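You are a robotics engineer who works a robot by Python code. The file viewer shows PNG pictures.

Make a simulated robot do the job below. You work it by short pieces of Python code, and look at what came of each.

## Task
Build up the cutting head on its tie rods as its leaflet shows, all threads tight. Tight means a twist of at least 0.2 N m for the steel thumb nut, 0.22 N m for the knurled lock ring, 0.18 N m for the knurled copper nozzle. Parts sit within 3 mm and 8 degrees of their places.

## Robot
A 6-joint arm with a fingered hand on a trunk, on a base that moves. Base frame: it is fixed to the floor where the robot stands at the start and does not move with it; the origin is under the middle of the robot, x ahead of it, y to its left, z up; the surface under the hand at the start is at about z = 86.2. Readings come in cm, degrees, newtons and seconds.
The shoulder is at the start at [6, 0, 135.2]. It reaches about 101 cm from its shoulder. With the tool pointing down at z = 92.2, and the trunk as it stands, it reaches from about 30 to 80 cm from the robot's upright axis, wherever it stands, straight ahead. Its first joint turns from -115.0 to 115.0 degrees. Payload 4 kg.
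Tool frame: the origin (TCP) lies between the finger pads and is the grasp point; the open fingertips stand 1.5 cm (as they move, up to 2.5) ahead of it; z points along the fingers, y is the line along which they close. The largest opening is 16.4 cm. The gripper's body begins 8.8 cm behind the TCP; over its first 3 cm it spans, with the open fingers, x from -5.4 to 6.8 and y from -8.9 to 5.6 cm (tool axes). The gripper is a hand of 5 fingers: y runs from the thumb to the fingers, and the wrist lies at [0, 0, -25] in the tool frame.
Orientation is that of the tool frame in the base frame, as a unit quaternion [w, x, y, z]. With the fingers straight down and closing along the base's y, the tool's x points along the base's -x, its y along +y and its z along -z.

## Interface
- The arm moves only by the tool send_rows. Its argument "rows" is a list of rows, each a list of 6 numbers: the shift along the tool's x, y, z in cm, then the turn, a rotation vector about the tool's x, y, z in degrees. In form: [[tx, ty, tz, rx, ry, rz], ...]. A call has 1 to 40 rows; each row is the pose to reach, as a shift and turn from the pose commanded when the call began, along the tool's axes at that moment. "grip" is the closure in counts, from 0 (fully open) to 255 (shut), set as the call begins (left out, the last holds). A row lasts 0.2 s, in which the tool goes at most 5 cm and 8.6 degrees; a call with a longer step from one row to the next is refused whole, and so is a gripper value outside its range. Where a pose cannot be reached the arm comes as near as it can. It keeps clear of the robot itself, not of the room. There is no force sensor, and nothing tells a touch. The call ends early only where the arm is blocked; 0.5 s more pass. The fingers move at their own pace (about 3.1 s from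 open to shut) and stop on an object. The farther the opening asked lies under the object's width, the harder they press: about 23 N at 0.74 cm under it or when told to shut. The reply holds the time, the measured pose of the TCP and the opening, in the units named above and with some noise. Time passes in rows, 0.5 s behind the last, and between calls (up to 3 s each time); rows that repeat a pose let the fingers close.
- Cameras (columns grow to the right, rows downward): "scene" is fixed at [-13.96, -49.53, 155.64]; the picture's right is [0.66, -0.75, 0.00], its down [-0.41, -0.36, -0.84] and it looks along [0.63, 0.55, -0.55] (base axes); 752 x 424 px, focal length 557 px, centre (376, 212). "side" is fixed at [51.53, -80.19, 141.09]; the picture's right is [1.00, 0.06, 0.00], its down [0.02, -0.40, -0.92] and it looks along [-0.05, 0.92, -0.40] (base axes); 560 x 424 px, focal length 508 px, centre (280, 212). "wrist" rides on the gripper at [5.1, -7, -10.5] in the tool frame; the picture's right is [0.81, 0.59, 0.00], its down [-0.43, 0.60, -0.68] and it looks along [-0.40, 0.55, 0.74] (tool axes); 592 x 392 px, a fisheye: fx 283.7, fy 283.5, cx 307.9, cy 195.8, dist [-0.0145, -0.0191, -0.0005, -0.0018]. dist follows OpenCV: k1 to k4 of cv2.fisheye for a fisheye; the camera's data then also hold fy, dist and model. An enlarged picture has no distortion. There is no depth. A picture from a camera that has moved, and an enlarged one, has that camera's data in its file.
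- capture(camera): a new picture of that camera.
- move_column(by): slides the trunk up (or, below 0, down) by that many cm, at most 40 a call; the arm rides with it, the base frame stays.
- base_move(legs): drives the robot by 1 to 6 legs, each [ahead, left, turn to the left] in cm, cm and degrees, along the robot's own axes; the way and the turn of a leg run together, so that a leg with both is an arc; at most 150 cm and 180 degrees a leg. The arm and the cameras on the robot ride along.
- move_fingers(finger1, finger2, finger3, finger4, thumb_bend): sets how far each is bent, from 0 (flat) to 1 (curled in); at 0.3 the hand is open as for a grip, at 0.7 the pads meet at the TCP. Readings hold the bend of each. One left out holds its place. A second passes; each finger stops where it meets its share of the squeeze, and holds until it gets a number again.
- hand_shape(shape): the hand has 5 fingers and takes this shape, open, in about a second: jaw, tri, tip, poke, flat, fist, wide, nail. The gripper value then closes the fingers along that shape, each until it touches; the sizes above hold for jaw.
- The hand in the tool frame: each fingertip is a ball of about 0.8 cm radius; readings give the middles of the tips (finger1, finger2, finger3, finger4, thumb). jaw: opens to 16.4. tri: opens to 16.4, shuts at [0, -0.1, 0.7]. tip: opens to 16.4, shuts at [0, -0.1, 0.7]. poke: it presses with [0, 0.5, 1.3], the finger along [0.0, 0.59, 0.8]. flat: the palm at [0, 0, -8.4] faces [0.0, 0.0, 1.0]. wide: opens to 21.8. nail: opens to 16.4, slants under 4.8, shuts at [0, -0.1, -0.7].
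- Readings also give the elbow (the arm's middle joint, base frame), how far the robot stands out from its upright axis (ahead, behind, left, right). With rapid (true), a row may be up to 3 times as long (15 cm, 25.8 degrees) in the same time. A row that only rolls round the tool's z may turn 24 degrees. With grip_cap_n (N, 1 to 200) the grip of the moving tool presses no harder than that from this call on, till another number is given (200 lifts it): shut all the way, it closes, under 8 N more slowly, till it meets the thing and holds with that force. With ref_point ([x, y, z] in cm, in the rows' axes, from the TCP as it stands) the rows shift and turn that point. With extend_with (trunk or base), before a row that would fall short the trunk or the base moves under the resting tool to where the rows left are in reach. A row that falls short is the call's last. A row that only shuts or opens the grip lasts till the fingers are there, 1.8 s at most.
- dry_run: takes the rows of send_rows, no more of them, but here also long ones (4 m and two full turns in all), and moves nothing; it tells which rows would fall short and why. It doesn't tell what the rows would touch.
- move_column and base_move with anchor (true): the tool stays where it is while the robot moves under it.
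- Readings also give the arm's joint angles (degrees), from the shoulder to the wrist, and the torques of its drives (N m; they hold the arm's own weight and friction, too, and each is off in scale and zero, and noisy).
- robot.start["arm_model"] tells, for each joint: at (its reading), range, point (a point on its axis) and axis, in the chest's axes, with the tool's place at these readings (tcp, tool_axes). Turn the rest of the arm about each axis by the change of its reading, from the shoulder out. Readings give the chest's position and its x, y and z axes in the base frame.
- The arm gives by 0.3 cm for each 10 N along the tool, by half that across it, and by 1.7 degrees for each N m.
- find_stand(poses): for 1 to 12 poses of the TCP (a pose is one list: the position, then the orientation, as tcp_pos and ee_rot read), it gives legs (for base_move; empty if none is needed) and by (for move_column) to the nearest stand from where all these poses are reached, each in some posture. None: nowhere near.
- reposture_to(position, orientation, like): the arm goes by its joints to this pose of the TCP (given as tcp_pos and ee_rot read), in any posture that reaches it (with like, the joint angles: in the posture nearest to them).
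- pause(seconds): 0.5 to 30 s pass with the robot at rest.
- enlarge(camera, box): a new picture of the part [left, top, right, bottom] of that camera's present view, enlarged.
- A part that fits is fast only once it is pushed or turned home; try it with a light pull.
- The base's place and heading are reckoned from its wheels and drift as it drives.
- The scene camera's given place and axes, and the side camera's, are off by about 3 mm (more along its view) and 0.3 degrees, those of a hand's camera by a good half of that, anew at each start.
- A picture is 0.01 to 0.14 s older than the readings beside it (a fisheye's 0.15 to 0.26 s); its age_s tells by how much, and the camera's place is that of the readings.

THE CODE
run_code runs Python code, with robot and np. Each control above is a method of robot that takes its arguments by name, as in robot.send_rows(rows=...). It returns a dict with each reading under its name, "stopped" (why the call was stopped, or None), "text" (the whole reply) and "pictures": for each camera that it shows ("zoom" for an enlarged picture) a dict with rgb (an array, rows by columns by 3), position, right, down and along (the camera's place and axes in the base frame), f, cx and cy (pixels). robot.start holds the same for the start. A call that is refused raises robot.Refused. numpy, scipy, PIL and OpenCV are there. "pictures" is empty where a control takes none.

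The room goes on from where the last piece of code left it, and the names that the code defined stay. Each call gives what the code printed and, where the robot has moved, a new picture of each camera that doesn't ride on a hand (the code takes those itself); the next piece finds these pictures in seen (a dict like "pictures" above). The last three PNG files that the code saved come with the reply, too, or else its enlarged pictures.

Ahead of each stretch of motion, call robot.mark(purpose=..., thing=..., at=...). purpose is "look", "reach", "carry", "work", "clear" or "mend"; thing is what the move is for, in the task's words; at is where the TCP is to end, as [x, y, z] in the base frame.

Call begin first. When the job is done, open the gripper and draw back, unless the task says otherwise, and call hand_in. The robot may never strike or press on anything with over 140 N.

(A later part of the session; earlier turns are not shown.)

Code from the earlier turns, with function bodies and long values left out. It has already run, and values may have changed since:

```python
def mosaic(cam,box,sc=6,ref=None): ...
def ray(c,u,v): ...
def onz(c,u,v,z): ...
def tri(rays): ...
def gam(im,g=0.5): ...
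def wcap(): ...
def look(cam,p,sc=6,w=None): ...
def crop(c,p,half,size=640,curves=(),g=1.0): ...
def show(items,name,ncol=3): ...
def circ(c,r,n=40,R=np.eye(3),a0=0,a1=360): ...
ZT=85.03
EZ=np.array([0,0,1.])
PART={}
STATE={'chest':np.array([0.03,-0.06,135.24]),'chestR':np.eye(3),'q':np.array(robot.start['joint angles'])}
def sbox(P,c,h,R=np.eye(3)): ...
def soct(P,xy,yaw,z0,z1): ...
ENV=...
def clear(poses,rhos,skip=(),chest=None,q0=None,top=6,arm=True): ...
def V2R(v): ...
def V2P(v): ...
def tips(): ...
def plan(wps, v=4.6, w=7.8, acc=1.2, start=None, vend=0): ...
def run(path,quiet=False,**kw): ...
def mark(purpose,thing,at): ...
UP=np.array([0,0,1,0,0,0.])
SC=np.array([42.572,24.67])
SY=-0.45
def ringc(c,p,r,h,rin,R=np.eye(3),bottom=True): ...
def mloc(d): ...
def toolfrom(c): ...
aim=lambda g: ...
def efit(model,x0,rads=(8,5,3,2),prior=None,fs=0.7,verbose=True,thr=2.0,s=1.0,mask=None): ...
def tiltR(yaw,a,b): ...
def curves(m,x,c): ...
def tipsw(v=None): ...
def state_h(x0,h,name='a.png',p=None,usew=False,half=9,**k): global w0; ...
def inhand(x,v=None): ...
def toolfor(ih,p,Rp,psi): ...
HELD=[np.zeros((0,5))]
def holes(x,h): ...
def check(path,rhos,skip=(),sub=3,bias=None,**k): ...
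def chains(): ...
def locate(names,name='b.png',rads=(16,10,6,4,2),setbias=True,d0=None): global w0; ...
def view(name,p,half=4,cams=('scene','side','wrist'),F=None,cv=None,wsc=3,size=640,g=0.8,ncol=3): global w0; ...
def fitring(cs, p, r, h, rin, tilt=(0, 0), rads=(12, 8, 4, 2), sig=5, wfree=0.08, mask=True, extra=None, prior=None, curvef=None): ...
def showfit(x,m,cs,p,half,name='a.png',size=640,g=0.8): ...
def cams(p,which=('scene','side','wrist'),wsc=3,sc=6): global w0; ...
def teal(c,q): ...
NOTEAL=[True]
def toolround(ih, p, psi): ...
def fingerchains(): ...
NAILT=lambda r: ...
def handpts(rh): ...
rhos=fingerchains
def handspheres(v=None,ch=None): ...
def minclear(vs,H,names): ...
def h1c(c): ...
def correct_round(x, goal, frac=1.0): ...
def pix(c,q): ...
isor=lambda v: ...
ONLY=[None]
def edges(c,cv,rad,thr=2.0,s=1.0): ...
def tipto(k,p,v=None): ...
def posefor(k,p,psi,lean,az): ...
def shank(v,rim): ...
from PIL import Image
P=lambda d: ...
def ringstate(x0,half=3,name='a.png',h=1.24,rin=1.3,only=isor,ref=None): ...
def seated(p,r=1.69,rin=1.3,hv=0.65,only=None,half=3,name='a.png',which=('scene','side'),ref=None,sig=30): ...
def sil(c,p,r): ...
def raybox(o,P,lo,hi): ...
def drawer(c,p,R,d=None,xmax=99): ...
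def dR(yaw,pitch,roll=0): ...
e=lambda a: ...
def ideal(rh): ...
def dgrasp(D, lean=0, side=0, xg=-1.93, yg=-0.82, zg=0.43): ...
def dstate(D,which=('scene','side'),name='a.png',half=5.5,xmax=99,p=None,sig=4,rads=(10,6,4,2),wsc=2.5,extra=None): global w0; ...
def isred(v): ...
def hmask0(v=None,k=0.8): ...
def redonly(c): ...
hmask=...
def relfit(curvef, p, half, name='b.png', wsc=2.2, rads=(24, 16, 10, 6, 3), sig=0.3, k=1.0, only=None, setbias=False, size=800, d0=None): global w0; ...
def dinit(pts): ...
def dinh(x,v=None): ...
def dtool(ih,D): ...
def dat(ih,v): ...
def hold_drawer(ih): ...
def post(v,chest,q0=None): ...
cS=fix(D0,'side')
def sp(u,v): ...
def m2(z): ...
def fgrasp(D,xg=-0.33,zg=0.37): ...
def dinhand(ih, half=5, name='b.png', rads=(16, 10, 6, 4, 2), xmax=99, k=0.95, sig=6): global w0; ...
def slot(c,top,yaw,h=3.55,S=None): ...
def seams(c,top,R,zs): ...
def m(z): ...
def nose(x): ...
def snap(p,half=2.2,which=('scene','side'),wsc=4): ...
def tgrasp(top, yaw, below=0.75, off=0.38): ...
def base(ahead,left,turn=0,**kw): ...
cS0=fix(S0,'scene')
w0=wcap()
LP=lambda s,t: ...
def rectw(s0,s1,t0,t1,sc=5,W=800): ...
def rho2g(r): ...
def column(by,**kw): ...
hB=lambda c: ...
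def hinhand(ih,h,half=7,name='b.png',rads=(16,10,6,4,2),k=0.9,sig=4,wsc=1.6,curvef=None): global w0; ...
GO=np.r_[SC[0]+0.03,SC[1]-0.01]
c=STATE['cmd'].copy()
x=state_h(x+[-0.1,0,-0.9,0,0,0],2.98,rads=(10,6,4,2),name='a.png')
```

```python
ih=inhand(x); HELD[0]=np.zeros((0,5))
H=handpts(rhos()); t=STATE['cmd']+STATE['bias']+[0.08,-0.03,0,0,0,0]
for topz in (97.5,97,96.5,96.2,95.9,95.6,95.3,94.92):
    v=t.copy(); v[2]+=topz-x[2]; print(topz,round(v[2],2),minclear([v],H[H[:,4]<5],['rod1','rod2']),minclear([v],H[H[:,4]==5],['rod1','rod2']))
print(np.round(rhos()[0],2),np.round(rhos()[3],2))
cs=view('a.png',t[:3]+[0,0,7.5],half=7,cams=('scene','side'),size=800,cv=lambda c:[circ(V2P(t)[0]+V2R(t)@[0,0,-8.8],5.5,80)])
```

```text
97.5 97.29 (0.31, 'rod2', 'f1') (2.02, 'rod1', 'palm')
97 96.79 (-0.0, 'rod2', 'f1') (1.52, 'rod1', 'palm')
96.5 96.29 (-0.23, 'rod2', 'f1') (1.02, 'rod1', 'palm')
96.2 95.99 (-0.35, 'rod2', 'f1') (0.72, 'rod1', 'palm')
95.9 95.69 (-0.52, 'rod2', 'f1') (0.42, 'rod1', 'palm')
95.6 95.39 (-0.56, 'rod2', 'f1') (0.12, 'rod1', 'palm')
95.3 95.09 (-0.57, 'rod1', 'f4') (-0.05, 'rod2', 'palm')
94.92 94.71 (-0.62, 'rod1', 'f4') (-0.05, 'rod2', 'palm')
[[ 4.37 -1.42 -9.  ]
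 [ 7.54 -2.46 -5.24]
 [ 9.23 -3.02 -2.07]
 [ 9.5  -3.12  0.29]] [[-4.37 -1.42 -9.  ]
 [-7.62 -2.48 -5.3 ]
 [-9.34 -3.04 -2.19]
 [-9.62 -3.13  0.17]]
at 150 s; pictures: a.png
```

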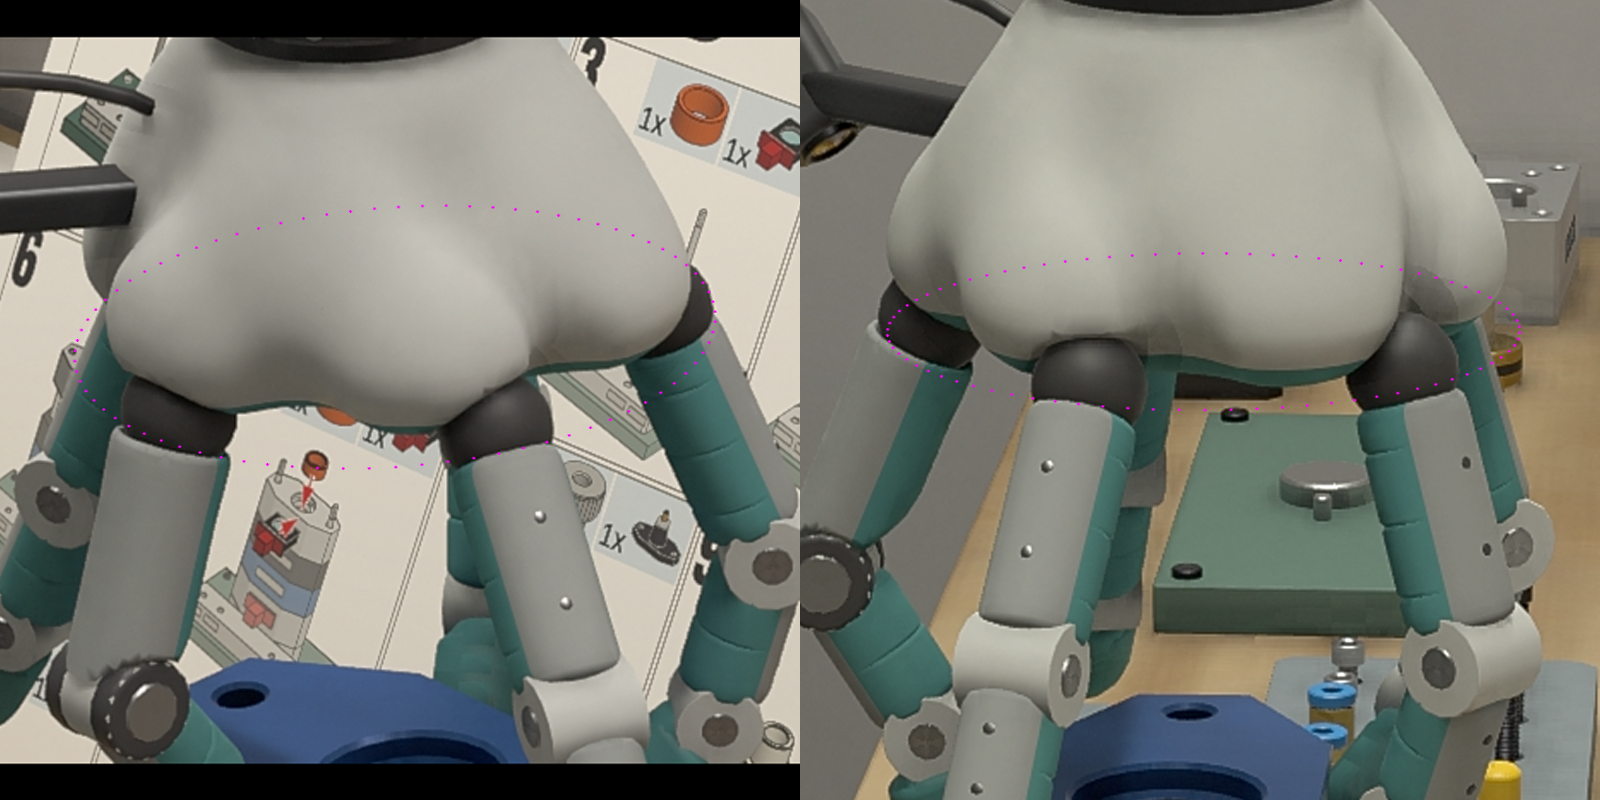

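```python
def hp(topz,tilt=0,dx=0.0):
    R=tiltR(SY,0,tilt); cen=np.array([GO[0]+dx,GO[1],topz-1.5]); return toolfor(ih,cen+R[:,2]*1.5,R,-90)
for tl in (0,-2,-3):
    print(tl,[minclear([hp(z,tl,-0.05)],H[H[:,4]<5],['rod1','rod2'])[0] for z in (97,96.5,96,95.4)])
path=plan([(aim(hp(103,-0.4)),1,1.0),(aim(hp(100,-0.8)),1,1.2),(aim(hp(96.9,-3.0,-0.05)),0,1.0)],acc=0.5)
r=run(path); print(tips())
x=state_h(np.r_[GO,96.9,SY,0,-2],2.98,rads=(12,8,6,4,2),name='a.png',p=np.r_[GO,100.5]); print(holes(x,2.98))
```

```text
0 [-0.02, -0.25, -0.49, -0.58]
-2 [0.19, 0.02, -0.2, -0.25]
-3 [0.31, 0.17, -0.05, -0.09]
t 152.2 stopped None | meas [ 43.14  24.34  96.75 -90.97   0.18  -1.94] off [ 0.08 -0.02  0.04 -0.2   0.17  0.17] | w 5.91 bend [0.2, 0.56, 0.57, 0.21, 0.55]
   q [21.0, 16.5, 0.0, 144.9, 2.9, 16.8, -23.0] tq [-0.01, -14.65, 0.01, -2.87, -0.02, -0.06, -0.04]
[[  10.      3.57    3.48   10.12    3.78]
 [ -18.18   50.91  128.12 -161.98  -89.39]
 [   0.29    0.69    0.72    0.17    0.61]]
  fit: n 217 of 440 med 0.46 in1px 0.85
part [42.54 24.66 96.85 -0.66  0.17 -1.73]
[[-2.59  9.42 -0.49]
 [ 3.29  2.15 -0.83]
 [ 3.26 -2.25 -0.85]
 [-2.63 -9.7  -0.31]
 [-3.26 -0.04 -0.79]]
[array([  0.04,  -0.01, -10.01]), array([ 0.07, -0.01, -9.98])]
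at 152 s; pictures: scene, side, a.png
```

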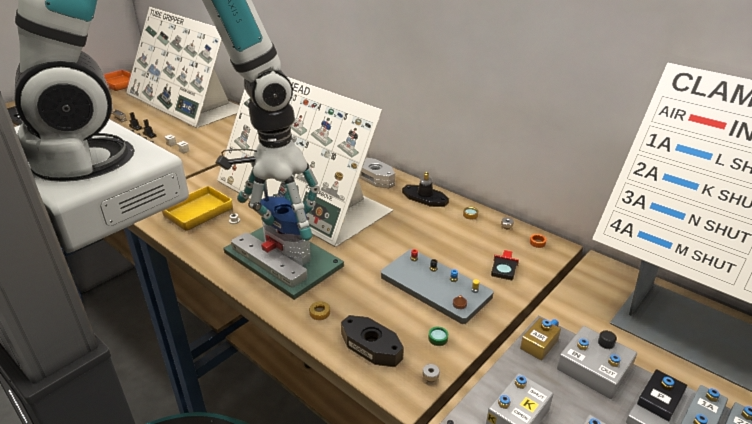

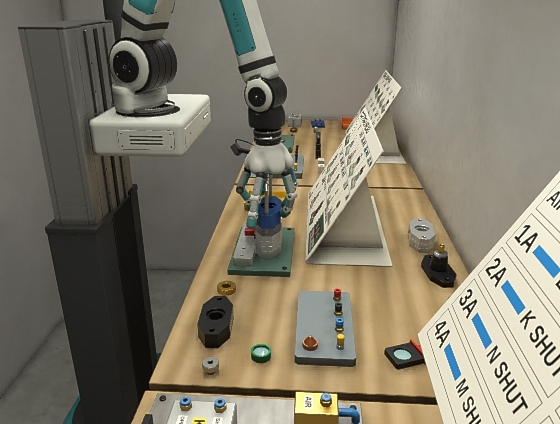

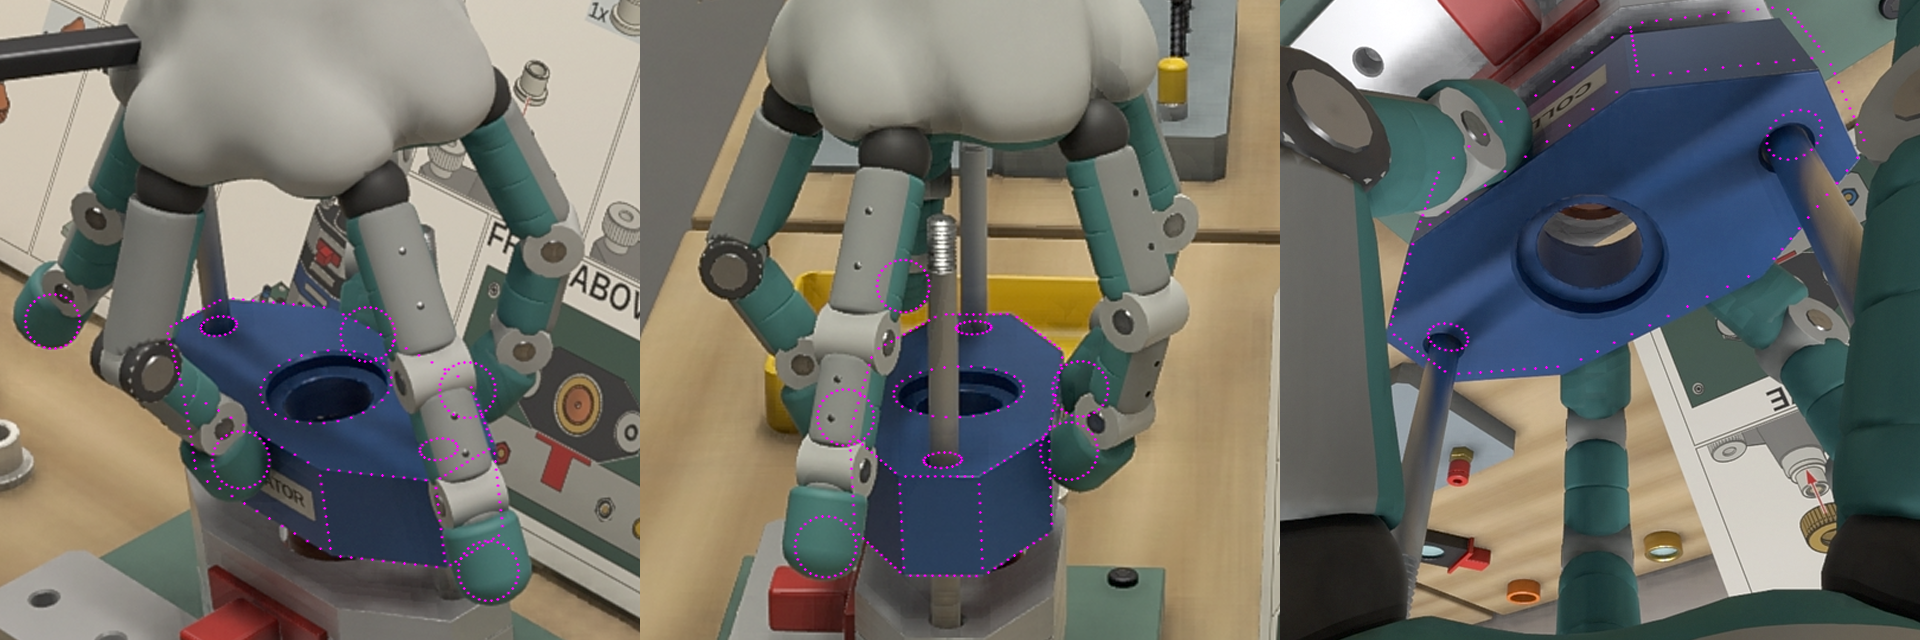

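```python
path=plan([(aim(hp(96.1,-3.6,-0.04)),0.3,0.5),(aim(hp(95.42,-3.7,-0.04)),0,0.35)],acc=0.3)
r=run(path); print(tips())
x=state_h(np.r_[GO,95.4,SY,0,-2],2.98,rads=(12,8,6,4,2),name='a.png',p=np.r_[GO,99.5]); print(holes(x,2.98))
```

```text
t 153.6 stopped None | meas [ 43.24  24.36  95.24 -90.97   0.1   -2.51] off [ 0.19 -0.    0.   -0.2   0.08  0.3 ] | w 5.89 bend [0.2, 0.56, 0.57, 0.21, 0.55]
   q [21.1, 19.2, 0.0, 145.1, 4.3, 13.3, -24.5] tq [-0.15, -14.75, 0.28, -2.28, 0.18, -0.13, -0.01]
[[  10.      3.57    3.58   10.12    3.78]
 [ -18.18   50.91  125.56 -161.98  -89.39]
 [   0.29    0.69    0.71    0.17    0.61]]
  fit: n 214 of 440 med 0.28 in1px 0.88
part [42.52 24.7  95.32 -0.73  0.05 -1.8 ]
[[-2.58  9.37 -0.45]
 [ 3.31  2.12 -0.74]
 [ 3.44 -2.21 -0.76]
 [-2.61 -9.75 -0.31]
 [-3.25 -0.09 -0.78]]
[array([  0.02,   0.03, -11.52]), array([  0.07,   0.03, -11.51])]
at 154 s; pictures: scene, side, a.png
```

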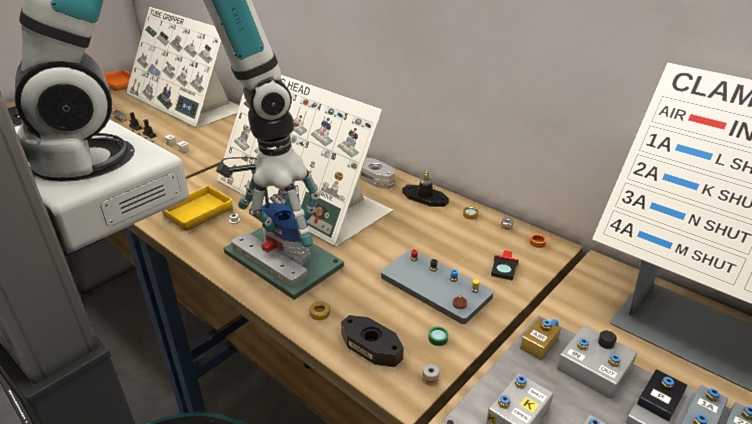

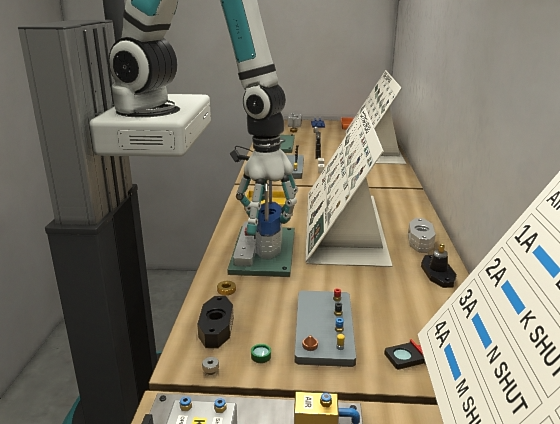

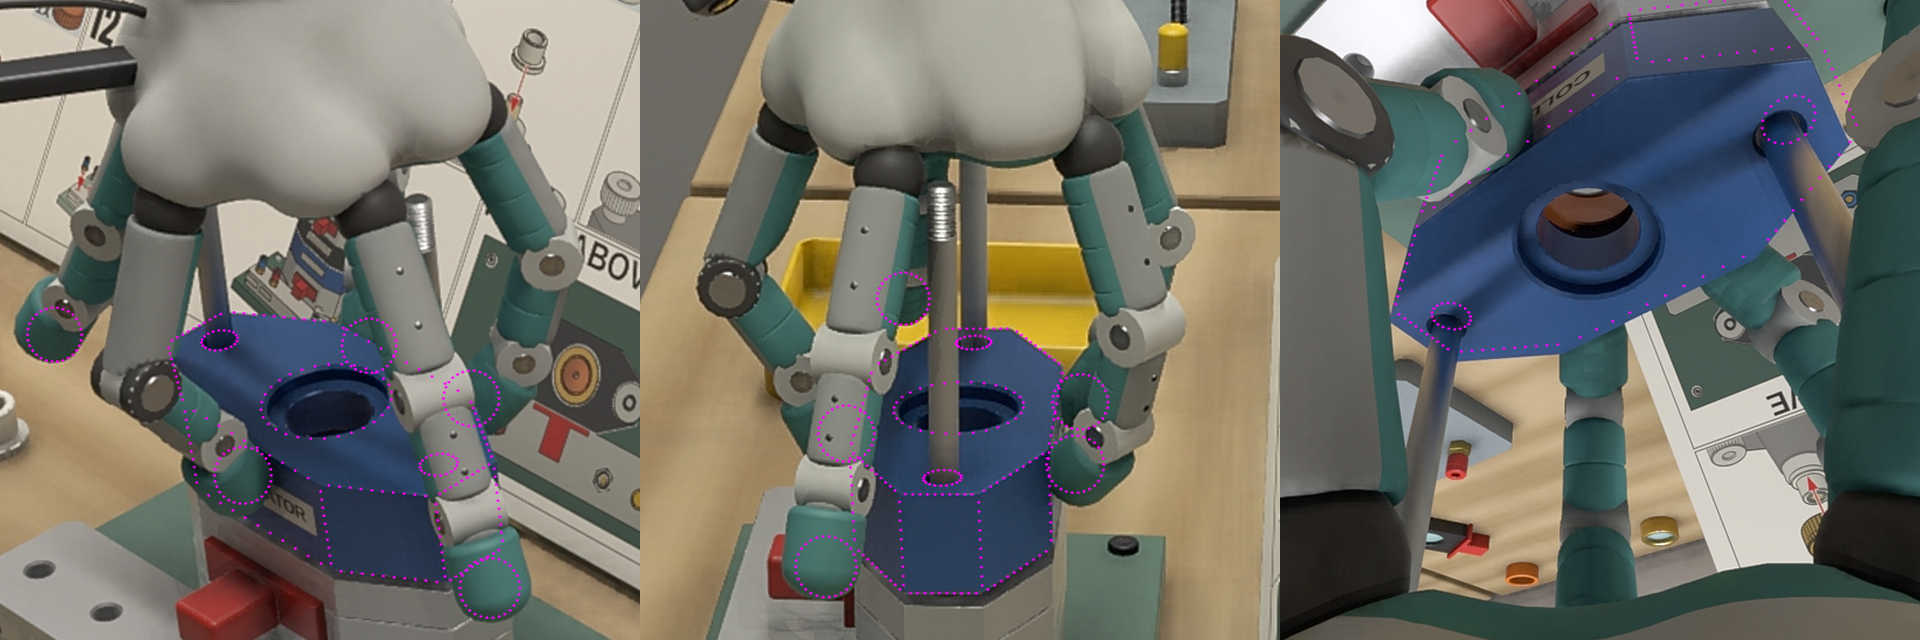

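```python
r=run([STATE['cmd']-UP*0.22])
mark('clear','blue housing',STATE['cmd']+UP*11)
r=run([STATE['cmd']],grip=128); print(tips())
x=state_h(np.r_[GO,94.95,SY,0,0],2.98,rads=(8,6,4,2),name='a.png',p=np.r_[GO,95.5],half=7)
im=mosaic('scene',[400,290,640,420],sc=6); Image.fromarray(gam(im,0.8)).save('c.png')
```

```text
t 154.1 stopped None | meas [ 43.22  24.33  95.12 -90.81   0.1   -2.51] off [ 0.17 -0.03  0.1  -0.04  0.08  0.3 ] | w 5.83 bend [0.2, 0.56, 0.57, 0.21, 0.55]
   q [21.1, 19.5, 0.0, 145.0, 4.4, 13.2, -24.6] tq [-0.34, -14.33, 0.22, -2.58, 0.02, -0.18, 0.08]
t 155.7 stopped None | meas [ 43.24  24.33  95.08 -90.81   0.02  -2.59] off [ 0.19 -0.03  0.06 -0.04  0.    0.22] | w 8.22 bend [0.03, 0.5, 0.5, 0.0, 0.5]
   q [21.1, 19.6, 0.0, 145.0, 4.4, 13.0, -24.6] tq [-0.01, -13.09, -0.03, -2.01, 0.22, 0.02, 0.08]
[[  11.56    4.93    4.89   11.81    4.97]
 [ -18.     54.08  126.26 -161.64  -90.92]
 [  -0.73    0.57    0.66   -1.02    0.59]]
  fit: n 277 of 440 med 0.40 in1px 0.88
part [42.58 24.68 94.94 -0.37 -0.   -0.17]
[[ -3.06  10.9    0.64]
 [  4.5    2.74  -0.31]
 [  4.41  -3.04  -0.4 ]
 [ -3.38 -11.3    0.92]
 [ -4.47  -0.16  -0.74]]
at 156 s; pictures: scene, side, a.png, c.png
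```

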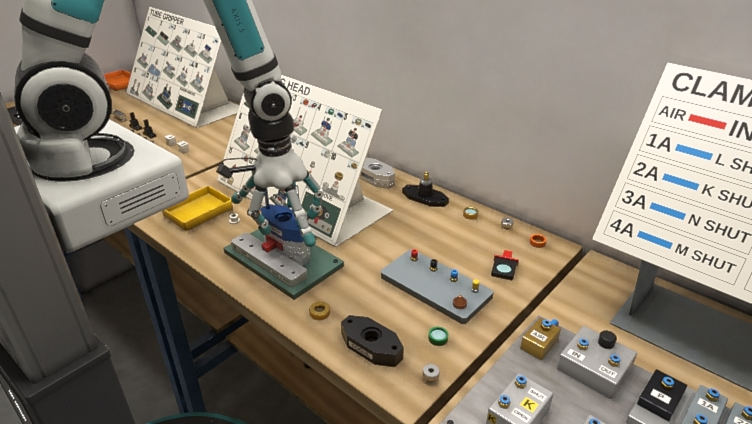

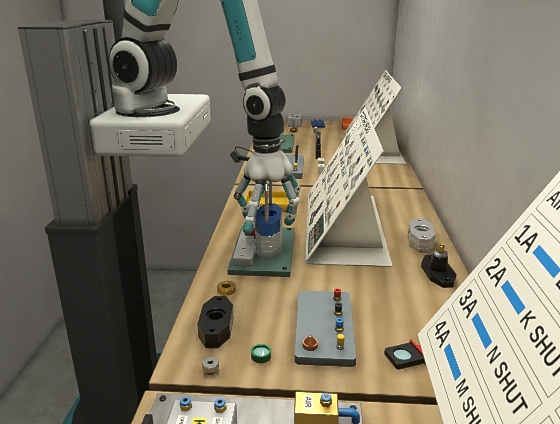

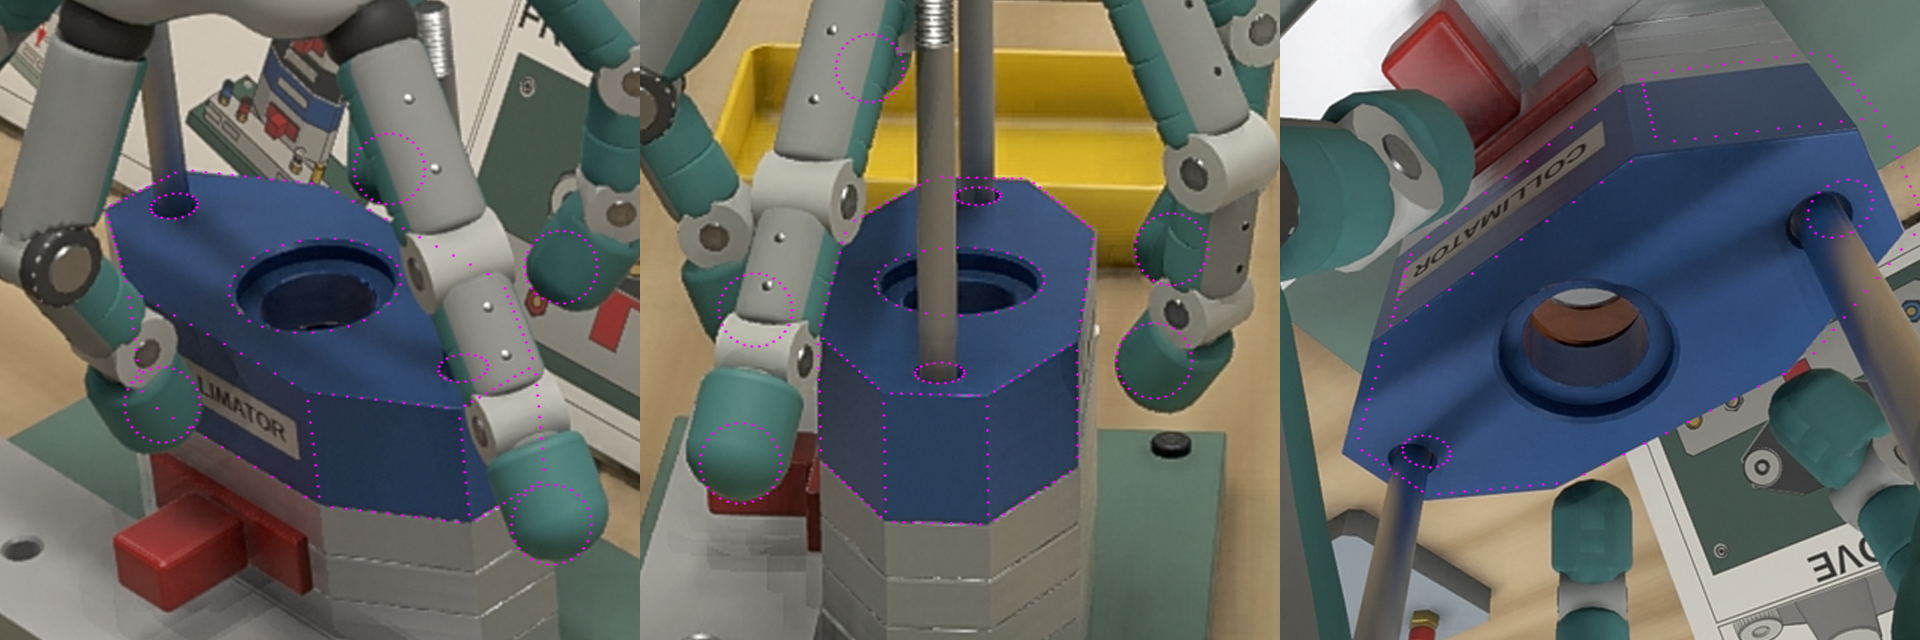

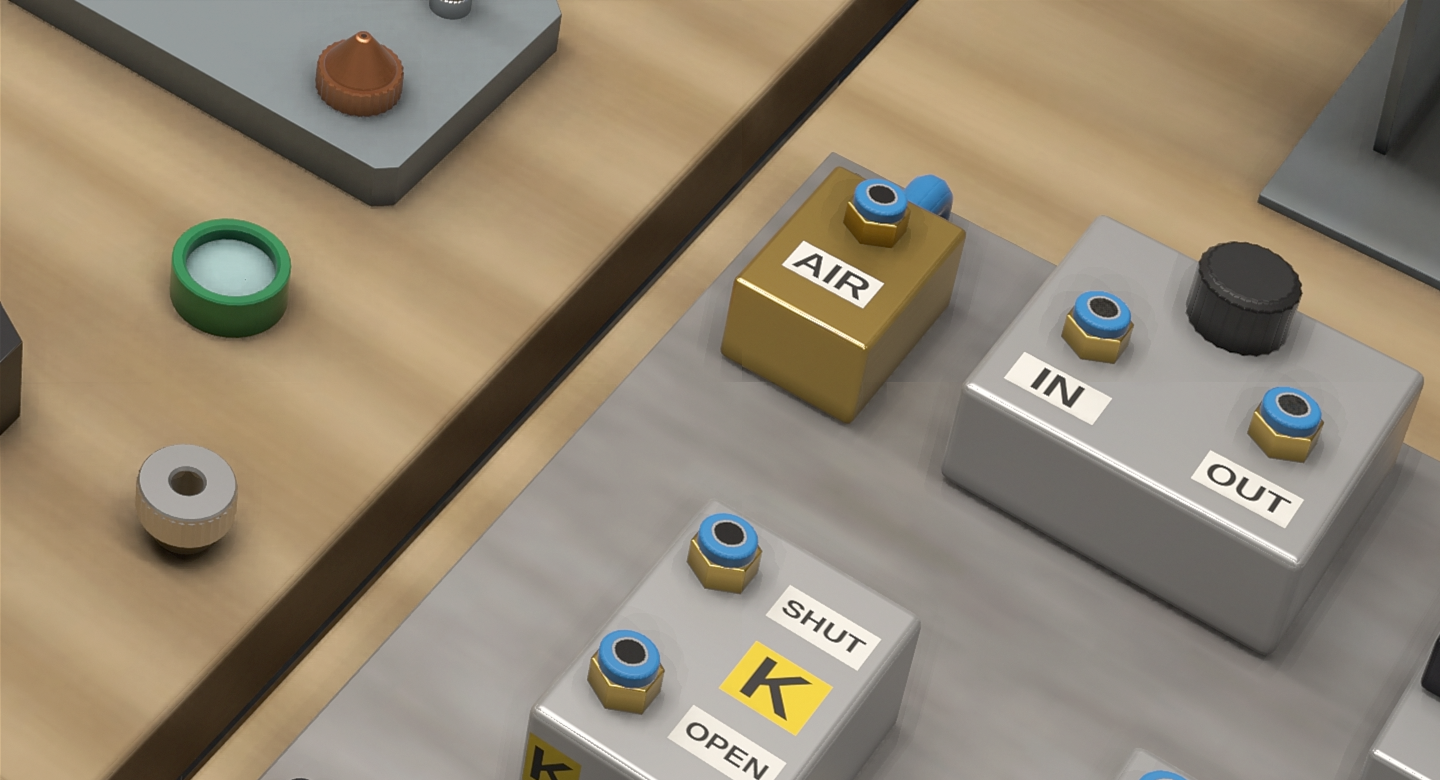

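```python
ZH2=94.94; H2=x.copy(); ENV.pop('ring1',None)
ENV['stack']=lambda P:soct(P,SC+np.array([0.03,0]),SY,86,ZH2)
for (u,v),(u2,v2) in (((728,533),(222,400)),((628,652),(186,400)),((882,195),(326,397))):
    print(tri([ray(cS0,400+u/6,290+v/6),ray(cS,u2,v2)]))
print([onz(cS0,400+u/6,290+v/6,z).round(1) for u,v,z in ((533,712,88.7),(715,500,88.7),(920,620,88.7),(738,280,88.3),(840,168,88.3),(260,778,86),(833,153,86))])
G=PART['green']; print(G)
```

```text
(array([ 40.57, -29.31,  91.52]), [0.13686197749095194, 0.13686197749094786])
(array([ 35.85, -29.37,  91.47]), [0.0031682114000468205, 0.003168211400048599])
(array([ 54.44, -26.58,  90.46]), [0.05580087164169863, 0.055800871641692076])
[array([ 35. , -27.7,  88.7]), array([ 43.6, -27.8,  88.7]), array([ 43.5, -33.4,  88.7]), array([ 51.1, -24.3,  88.3]), array([ 57. , -24.4,  88.3]), array([ 30.9, -22.8,  86. ]), array([ 59.8, -23.1,  86. ])]
[ 44.15 -12.39   1.69  85.04  86.44   1.4 ]
at 156 s; pictures: none, as the robot has not moved
```

```python
ENV['valveK']=lambda P:sbox(P,np.array([38,-31,88.3]),np.array([5,3.2,3.3])); ENV['air']=lambda P:sbox(P,np.array([54,-27,88]),np.array([3.3,2.7,2.7])); ENV['nplate']=lambda P:sbox(P,np.array([45,-45,85.8]),np.array([15,22.6,0.9]))
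gg=np.r_[G[0],G[1],ZT+1.06+0.7,-90,0,0]; hov=gg+UP*2.6
c=STATE['cmd'].copy()
path=plan([(c+[0,0,5,0,0,0],2,2.5),(np.r_[42.9,22.5,106.5,-90,0,0],4),(np.r_[43.6,5,103,-90,0,0],8),(aim(gg+[0,1,7,0,0,0]),3.5),(aim(hov),0,2)],acc=1.0)
check(path,rhos(),top=6); check(path,[10.2,3.4,3.4,10.2,3.4],top=6)
clear([V2P(gg)],[10.2,3.4,3.4,10.2,3.4],q0=post(gg,STATE['chest']))
```

```text
rows 16 | every row is in reach
 clear: [(-0.11, 'rod2', 'palm', 0), (-0.02, 'rod1', 'palm', 1), (0.8, 'stack', 'f3', 2), (2.11, 'holder', 'f2', 48), (2.29, 'nozzle', 'f2', 48), (2.34, 'focus', 'thumb', 48)]
 q end [ 57.  51.   0.  93.   0.  35. -58.] min [ 21.   3.   0.  93.   0.  12. -58.] max [ 57.  51.   0. 146.   5.  37. -23.] ik err 0.00
 rows 16 | every row is in reach
 clear: [(-0.69, 'stack', 'thumb', 0), (-0.11, 'rod2', 'palm', 0), (-0.02, 'rod1', 'palm', 1), (1.21, 'nplate', 'f4', 48), (2.01, 'green', 'thumb', 48), (2.21, 'focus', 'f1', 48)]
 q end [ 57.  51.   0.  93.   0.  35. -58.] min [ 21.   3.   0.  93.   0.  12. -58.] max [ 57.  51.   0. 146.   5.  37. -23.] ik err 0.00
 clear: [(-0.49, 'nplate', 'f4', 0), (0.25, 'table', 'f1', 0), (0.9, 'green', 'thumb', 0), (1.77, 'holder', 'f2', 0), (2.03, 'focus', 'f1', 0), (2.1, 'nozzle', 'f2', 0)]
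 q end [ 57.  55.   0.  92.   0.  33. -58.] min [ 57.  55.   0.  92.   0.  33. -58.] max [ 57.  55.   0.  92.   0.  33. -58.] ik err 0.00
at 156 s; pictures: scene, side
```

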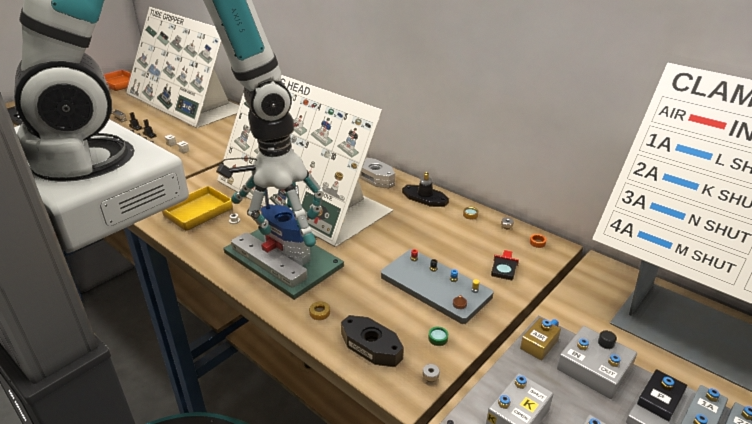

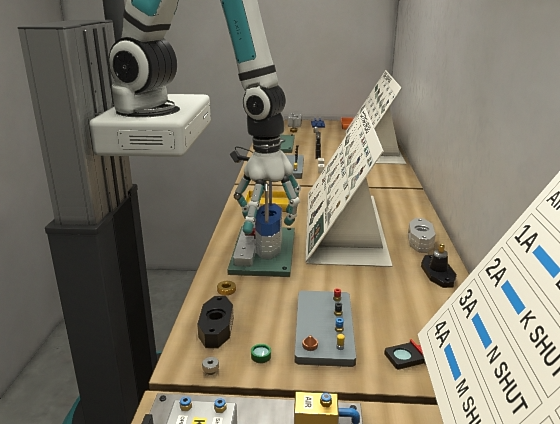

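```python
gg[3]=-110; hov=gg+UP*2.8
path=plan([(c+[0,0,5,0,0,0],2,2.5),(np.r_[43.1,22.5,106.5,-90,0,0],4),(np.r_[43.6,5,103,-98,0,0],8),(aim(gg+[0,1,7,0,0,0]),3.5),(aim(hov),0,2)],acc=1.0)
check(path,rhos(),top=5,skip=('rod1','rod2'))
clear([V2P(gg)],[10.0,3.4,3.4,10.0,3.4],q0=post(gg,STATE['chest']))
mark('reach','green lens',gg)
r=run(path,grip_cap_n=25)
GL=np.array([G[0],G[1],86.44]); fG=lambda c:ringc(c,GL,1.69,1.40,1.4)
tr=relfit(fG,GL-[0,0,0.7],3.2,wsc=3,k=0.9); print((tipsw(tr)-GL).round(2))
```

```text
rows 16 | every row is in reach
 clear: [(0.8, 'stack', 'f3', 2), (1.29, 'nozzle', 'f2', 48), (1.86, 'focus', 'thumb', 48), (1.86, 'holder', 'f2', 48), (2.63, 'drawerA', 'thumb', 0)]
 q end [ 57.  51.   0.  93.   0.  35. -38.] min [ 21.   3.   0.  93.   0.  12. -38.] max [ 57.  51.   0. 146.   5.  37. -23.] ik err 0.00
 clear: [(0.25, 'table', 'f1', 0), (0.9, 'green', 'thumb', 0), (0.9, 'nozzle', 'f2', 0), (1.19, 'holder', 'f2', 0), (1.33, 'nplate', 'f4', 0), (1.6, 'focus', 'thumb', 0)]
 q end [ 57.  55.   0.  92.   0.  33. -38.] min [ 57.  55.   0.  92.   0.  33. -38.] max [ 57.  55.   0.  92.   0.  33. -38.] ik err 0.00
t 160.1 stopped None | meas [  44.16  -12.52   89.69 -109.95    0.     -0.  ] off [ 0.01  0.07  0.1   0.05  0.   -0.  ] | w 8.23 bend [0.0, 0.5, 0.5, 0.0, 0.5]
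   q [57.5, 50.7, 0.0, 93.9, -0.1, 35.4, -37.6] tq [-0.18, -24.7, -0.13, -4.22, 0.18, 0.05, -0.04]
  fit: n 34 of 98 med 0.33 in1px 0.97
  camera moved by [ 0.01  0.01 -0.15] true [  44.21  -12.62   89.56 -109.93   -0.02    0.15] true-cmd [ 0.06 -0.03 -0.03  0.07 -0.02  0.15]
[[ 0.54 11.67  4.14]
 [ 4.79  1.13  2.54]
 [ 2.78 -4.29  2.45]
 [-7.22 -9.54  4.33]
 [-4.64  1.39  2.54]]
at 160 s; pictures: scene, side, b.png
```

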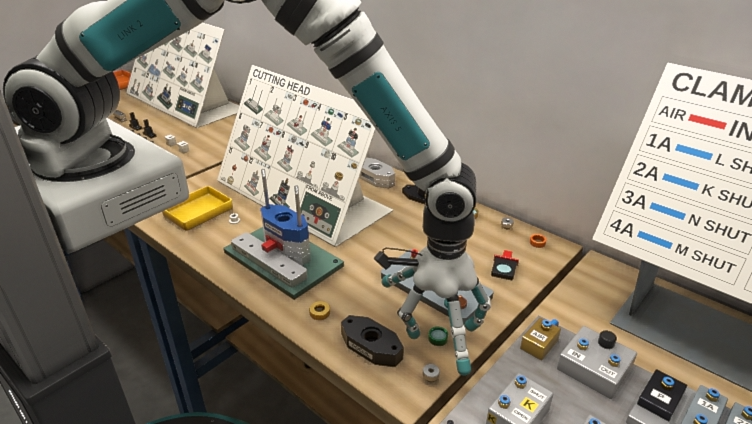

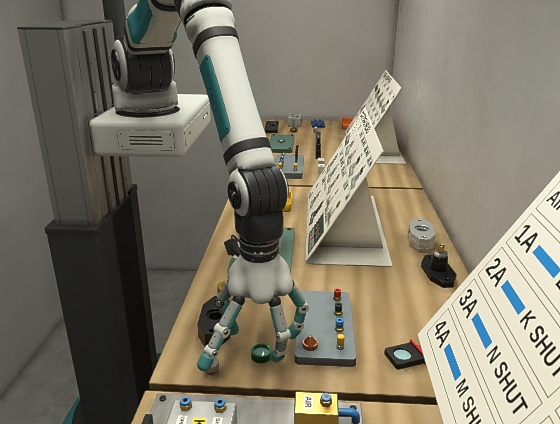

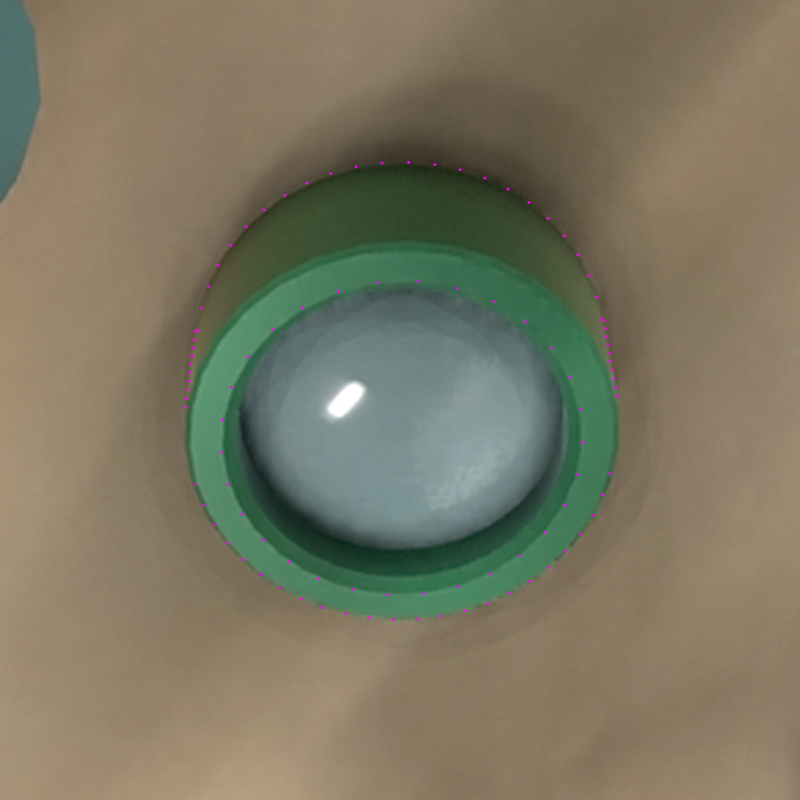

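```python
STATE['bias']=np.array([0.06,-0.02,0.04,0,0,0.])
r=run(plan([(aim(gg+UP*1.5),0.6,0.8),(aim(gg),0,0.8)],acc=0.5),grip=178); print(tips())
def ringpose(ih,v):
    p,R=V2P(v); z=R@ih[1][:,2]; ax=np.cross(EZ,z); s=np.linalg.norm(ax); rv=np.degrees(ax/max(s,1e-12)*np.arctan2(s,z[2])); return np.r_[p+R@ih[0],rv[:2]]
def rinh(x,v=None):
    p,R=V2P(STATE['cmd']+STATE['bias'] if v is None else v); return R.T@(np.array(x[:3])-p),R.T@tiltR(0,x[3],x[4])
def rinhand(ih,f,half=3.2,name='b.png',rads=(24,16,10,6,4,2),k=0.85,sig=4,wsc=3,noteal=True,only=None,dz=0.6):
    # a round part's pose in the hand from the wrist picture; f(c,p,R): its curves
    global w0
    w0=wcap(); v0=toolfrom(w0); D=ringpose(ih,v0); p=D[:3]-[0,0,dz]; c=look('wrist',p,sc=wsc,w=w0)
    m=lambda x:[(c,cv) for cv in f(c,x[:3],tiltR(0,x[3],x[4]))]
    NOTEAL[0]=noteal; ONLY[0]=only
    try: x=efit(m,D,rads=rads,prior=lambda x:np.r_[(x[:3]-D[:3])/0.4,(x[3:]-D[3:])/sig],mask=hmask(v0,k))
    finally: NOTEAL[0]=True; ONLY[0]=None
    ih=rinh(x,v0); F=(np.array(STATE['r']['fingertips'])-ih[0])@ih[1]
    print('  tips on part: r',np.hypot(F[:,0],F[:,1]).round(2),'z',F[:,2].round(2),'\n  in an upright hand:',ringpose(ih,np.r_[0,0,0,STATE['cmd'][3],0,0]))
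    if name: show([crop(c,p,half,800,curves=curves(m,x,c),g=0.7)],name)
    return ih
fL=lambda c,p,R:ringc(c,p,1.69,1.40,1.4,R)
ih=rinhand(rinh(np.r_[GL,0,0]),fL,noteal=False,sig=0.3)
```

```text
t 161.6 stopped None | meas [  44.2   -12.39   86.84 -109.95    0.     -0.  ] off [ 0.11 -0.02  0.09  0.05  0.   -0.  ] | w 4.69 bend [0.0, 0.6, 0.6, 0.01, 0.59]
   q [57.3, 54.2, 0.0, 92.8, -0.1, 33.1, -37.4] tq [-0.98, -24.48, 0.37, -3.65, 0.19, 0.04, -0.01]
[[  11.84    2.97    2.8    11.56    2.86]
 [ -17.24   53.9   127.32 -161.86  -89.2 ]
 [  -1.11    0.67    0.61   -0.77    0.54]]
  fit: n 89 of 98 med 0.44 in1px 0.89
  tips on part: r [11.95  3.04  2.74 11.46  2.86] z [ 1.3  -0.44 -0.37  1.01 -0.32] 
  in an upright hand: [-0.04 -0.1  -0.23  0.21  0.17]
at 162 s; pictures: scene, side, b.png
```

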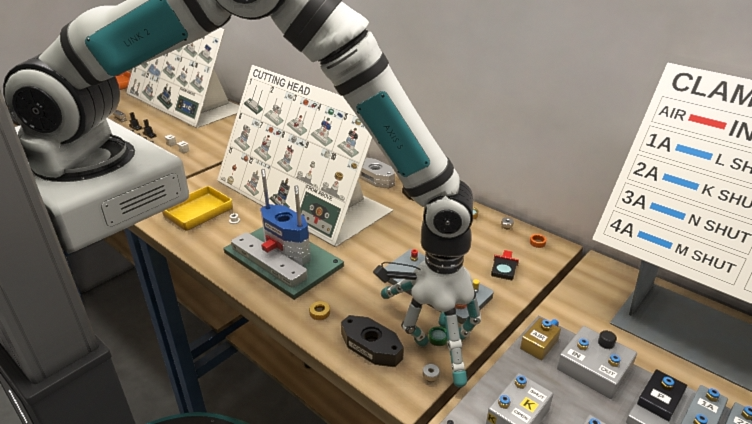

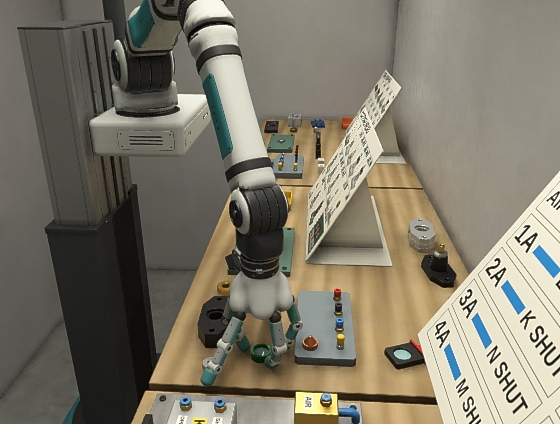

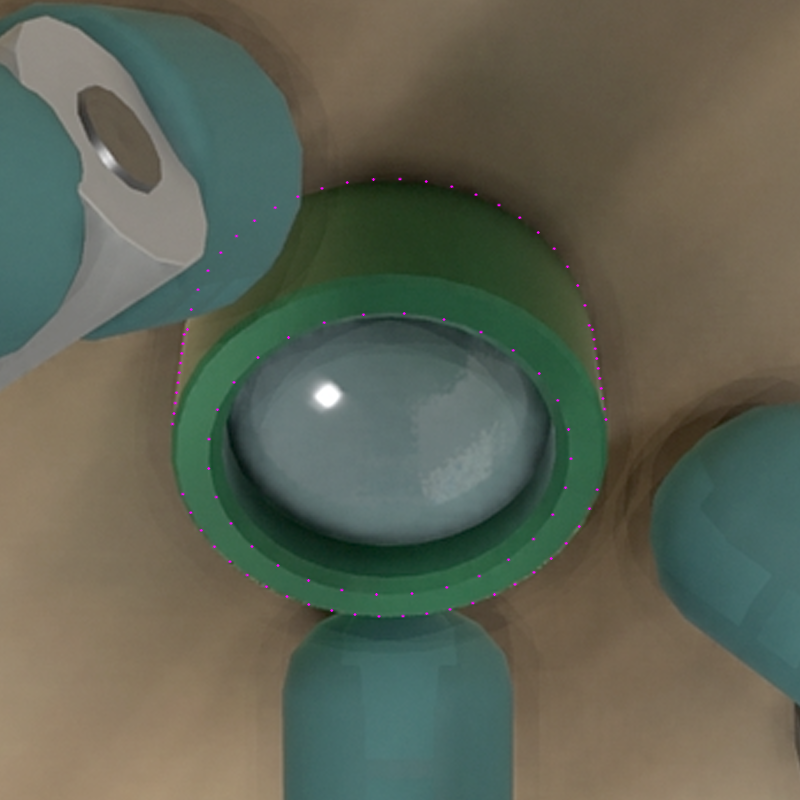

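```python
r=run([STATE['cmd']],grip=225,grip_cap_n=8); print(tips())
c=STATE['cmd'].copy(); mark('carry','green lens',[SC[0],SC[1],ZH2+1.5])
r=run(plan([(c+UP*3.0,0,1.2)],acc=0.6)); print(tips())
ih=rinhand(ih,fL,noteal=False)
```

```text
t 162.7 stopped None | meas [  44.19  -12.39   86.84 -109.95    0.     -0.  ] off [ 0.1  -0.02  0.09  0.05  0.   -0.  ] | w 2.9 bend [0.1, 0.63, 0.63, 0.09, 0.63]
   q [57.3, 54.2, 0.0, 92.8, -0.1, 33.1, -37.4] tq [-0.13, -24.1, 0.32, -3.57, 0.22, 0.02, 0.04]
[[  11.31    2.21    2.3    11.33    2.3 ]
 [ -18.08   52.72  125.97 -162.27  -89.5 ]
 [  -0.63    0.66    0.74   -0.77    0.71]]
t 164.1 stopped None | meas [  44.17  -12.3    89.75 -109.95    0.     -0.  ] off [ 0.08  0.07  0.    0.05  0.   -0.  ] | w 2.83 bend [0.22, 0.63, 0.63, 0.25, 0.63]
   q [57.4, 50.2, 0.0, 94.6, -0.1, 35.2, -37.4] tq [-0.79, -23.54, 0.15, -4.46, 0.2, 0.06, -0.01]
[[   9.92    2.21    2.3     9.66    2.3 ]
 [ -18.14   52.72  125.97 -162.03  -89.5 ]
 [   0.18    0.66    0.74    0.33    0.71]]
  fit: n 79 of 98 med 0.35 in1px 0.85
  tips on part: r [9.97 2.25 2.28 9.61 2.29] z [ 0.14 -0.35 -0.44 -0.04 -0.41] 
  in an upright hand: [-0.03 -0.04 -0.3  -0.12  0.02]
at 164 s; pictures: scene, side, b.png
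```

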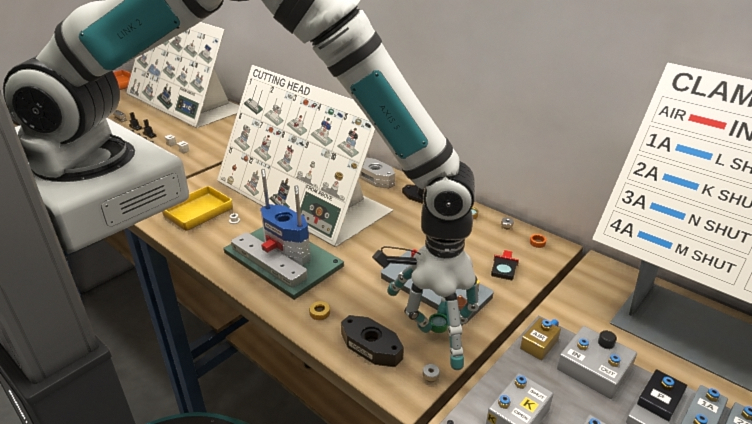

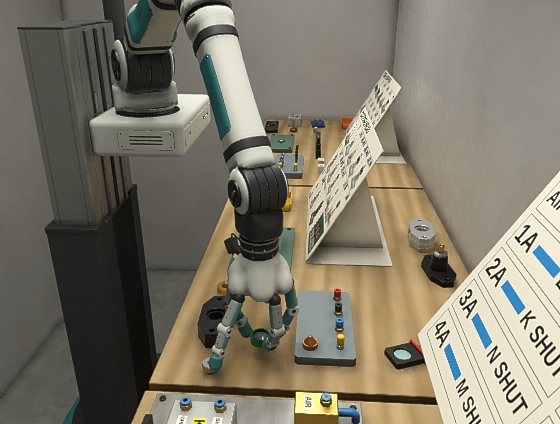

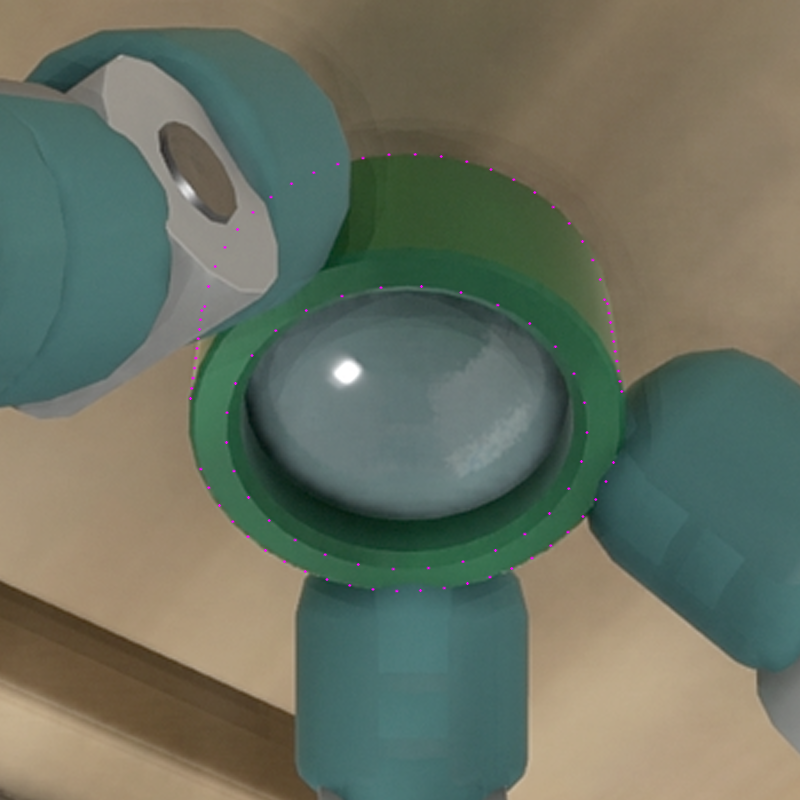

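```python
ENV.pop('green')
def hold_round(ih,r,h):
    P=np.vstack([circ([0,0,z],r,16) for z in (0,-h)]+[[[0,0,-h]]]); HELD[0]=np.c_[P@ih[1].T+ih[0],np.zeros(len(P)),np.full(len(P),9)]
hold_round(ih,1.69,1.4)
STATE['bias']=np.array([0.0,0.2,0.0,0,0,0.])
CB=np.array([H2[0],H2[1],ZH2]); hv=toolround(ih,CB+[0,0,1.4+0.6],-90.5); print(hv)
path=plan([(np.r_[44,-9,97,-106,0,0],5),(np.r_[43,12,107.8,-95,0,0],5),(aim(np.r_[hv[:2],107.8,hv[3:]]),2.5),(aim(hv),0,2.2)],v=4.2,acc=0.9)
check(path,rhos(),top=5)
```

```text
[ 42.6   24.73  97.24 -90.5    0.12   0.02]
 rows 19 | every row is in reach
 clear: [(0.6, 'stack', 'held', 57), (0.7, 'rod1', 'f4', 57), (0.78, 'rod2', 'f1', 57), (2.61, 'nut1', 'f4', 0), (2.97, 'nplate', 'f4', 0)]
 q end [ 20.  16.   0. 145.   0.  20. -19.] min [ 20.  -2.   0.  95.  -0.  20. -39.] max [ 57.  50.   0. 145.   0.  40. -19.] ik err 0.00
at 164 s; pictures: scene, side
```

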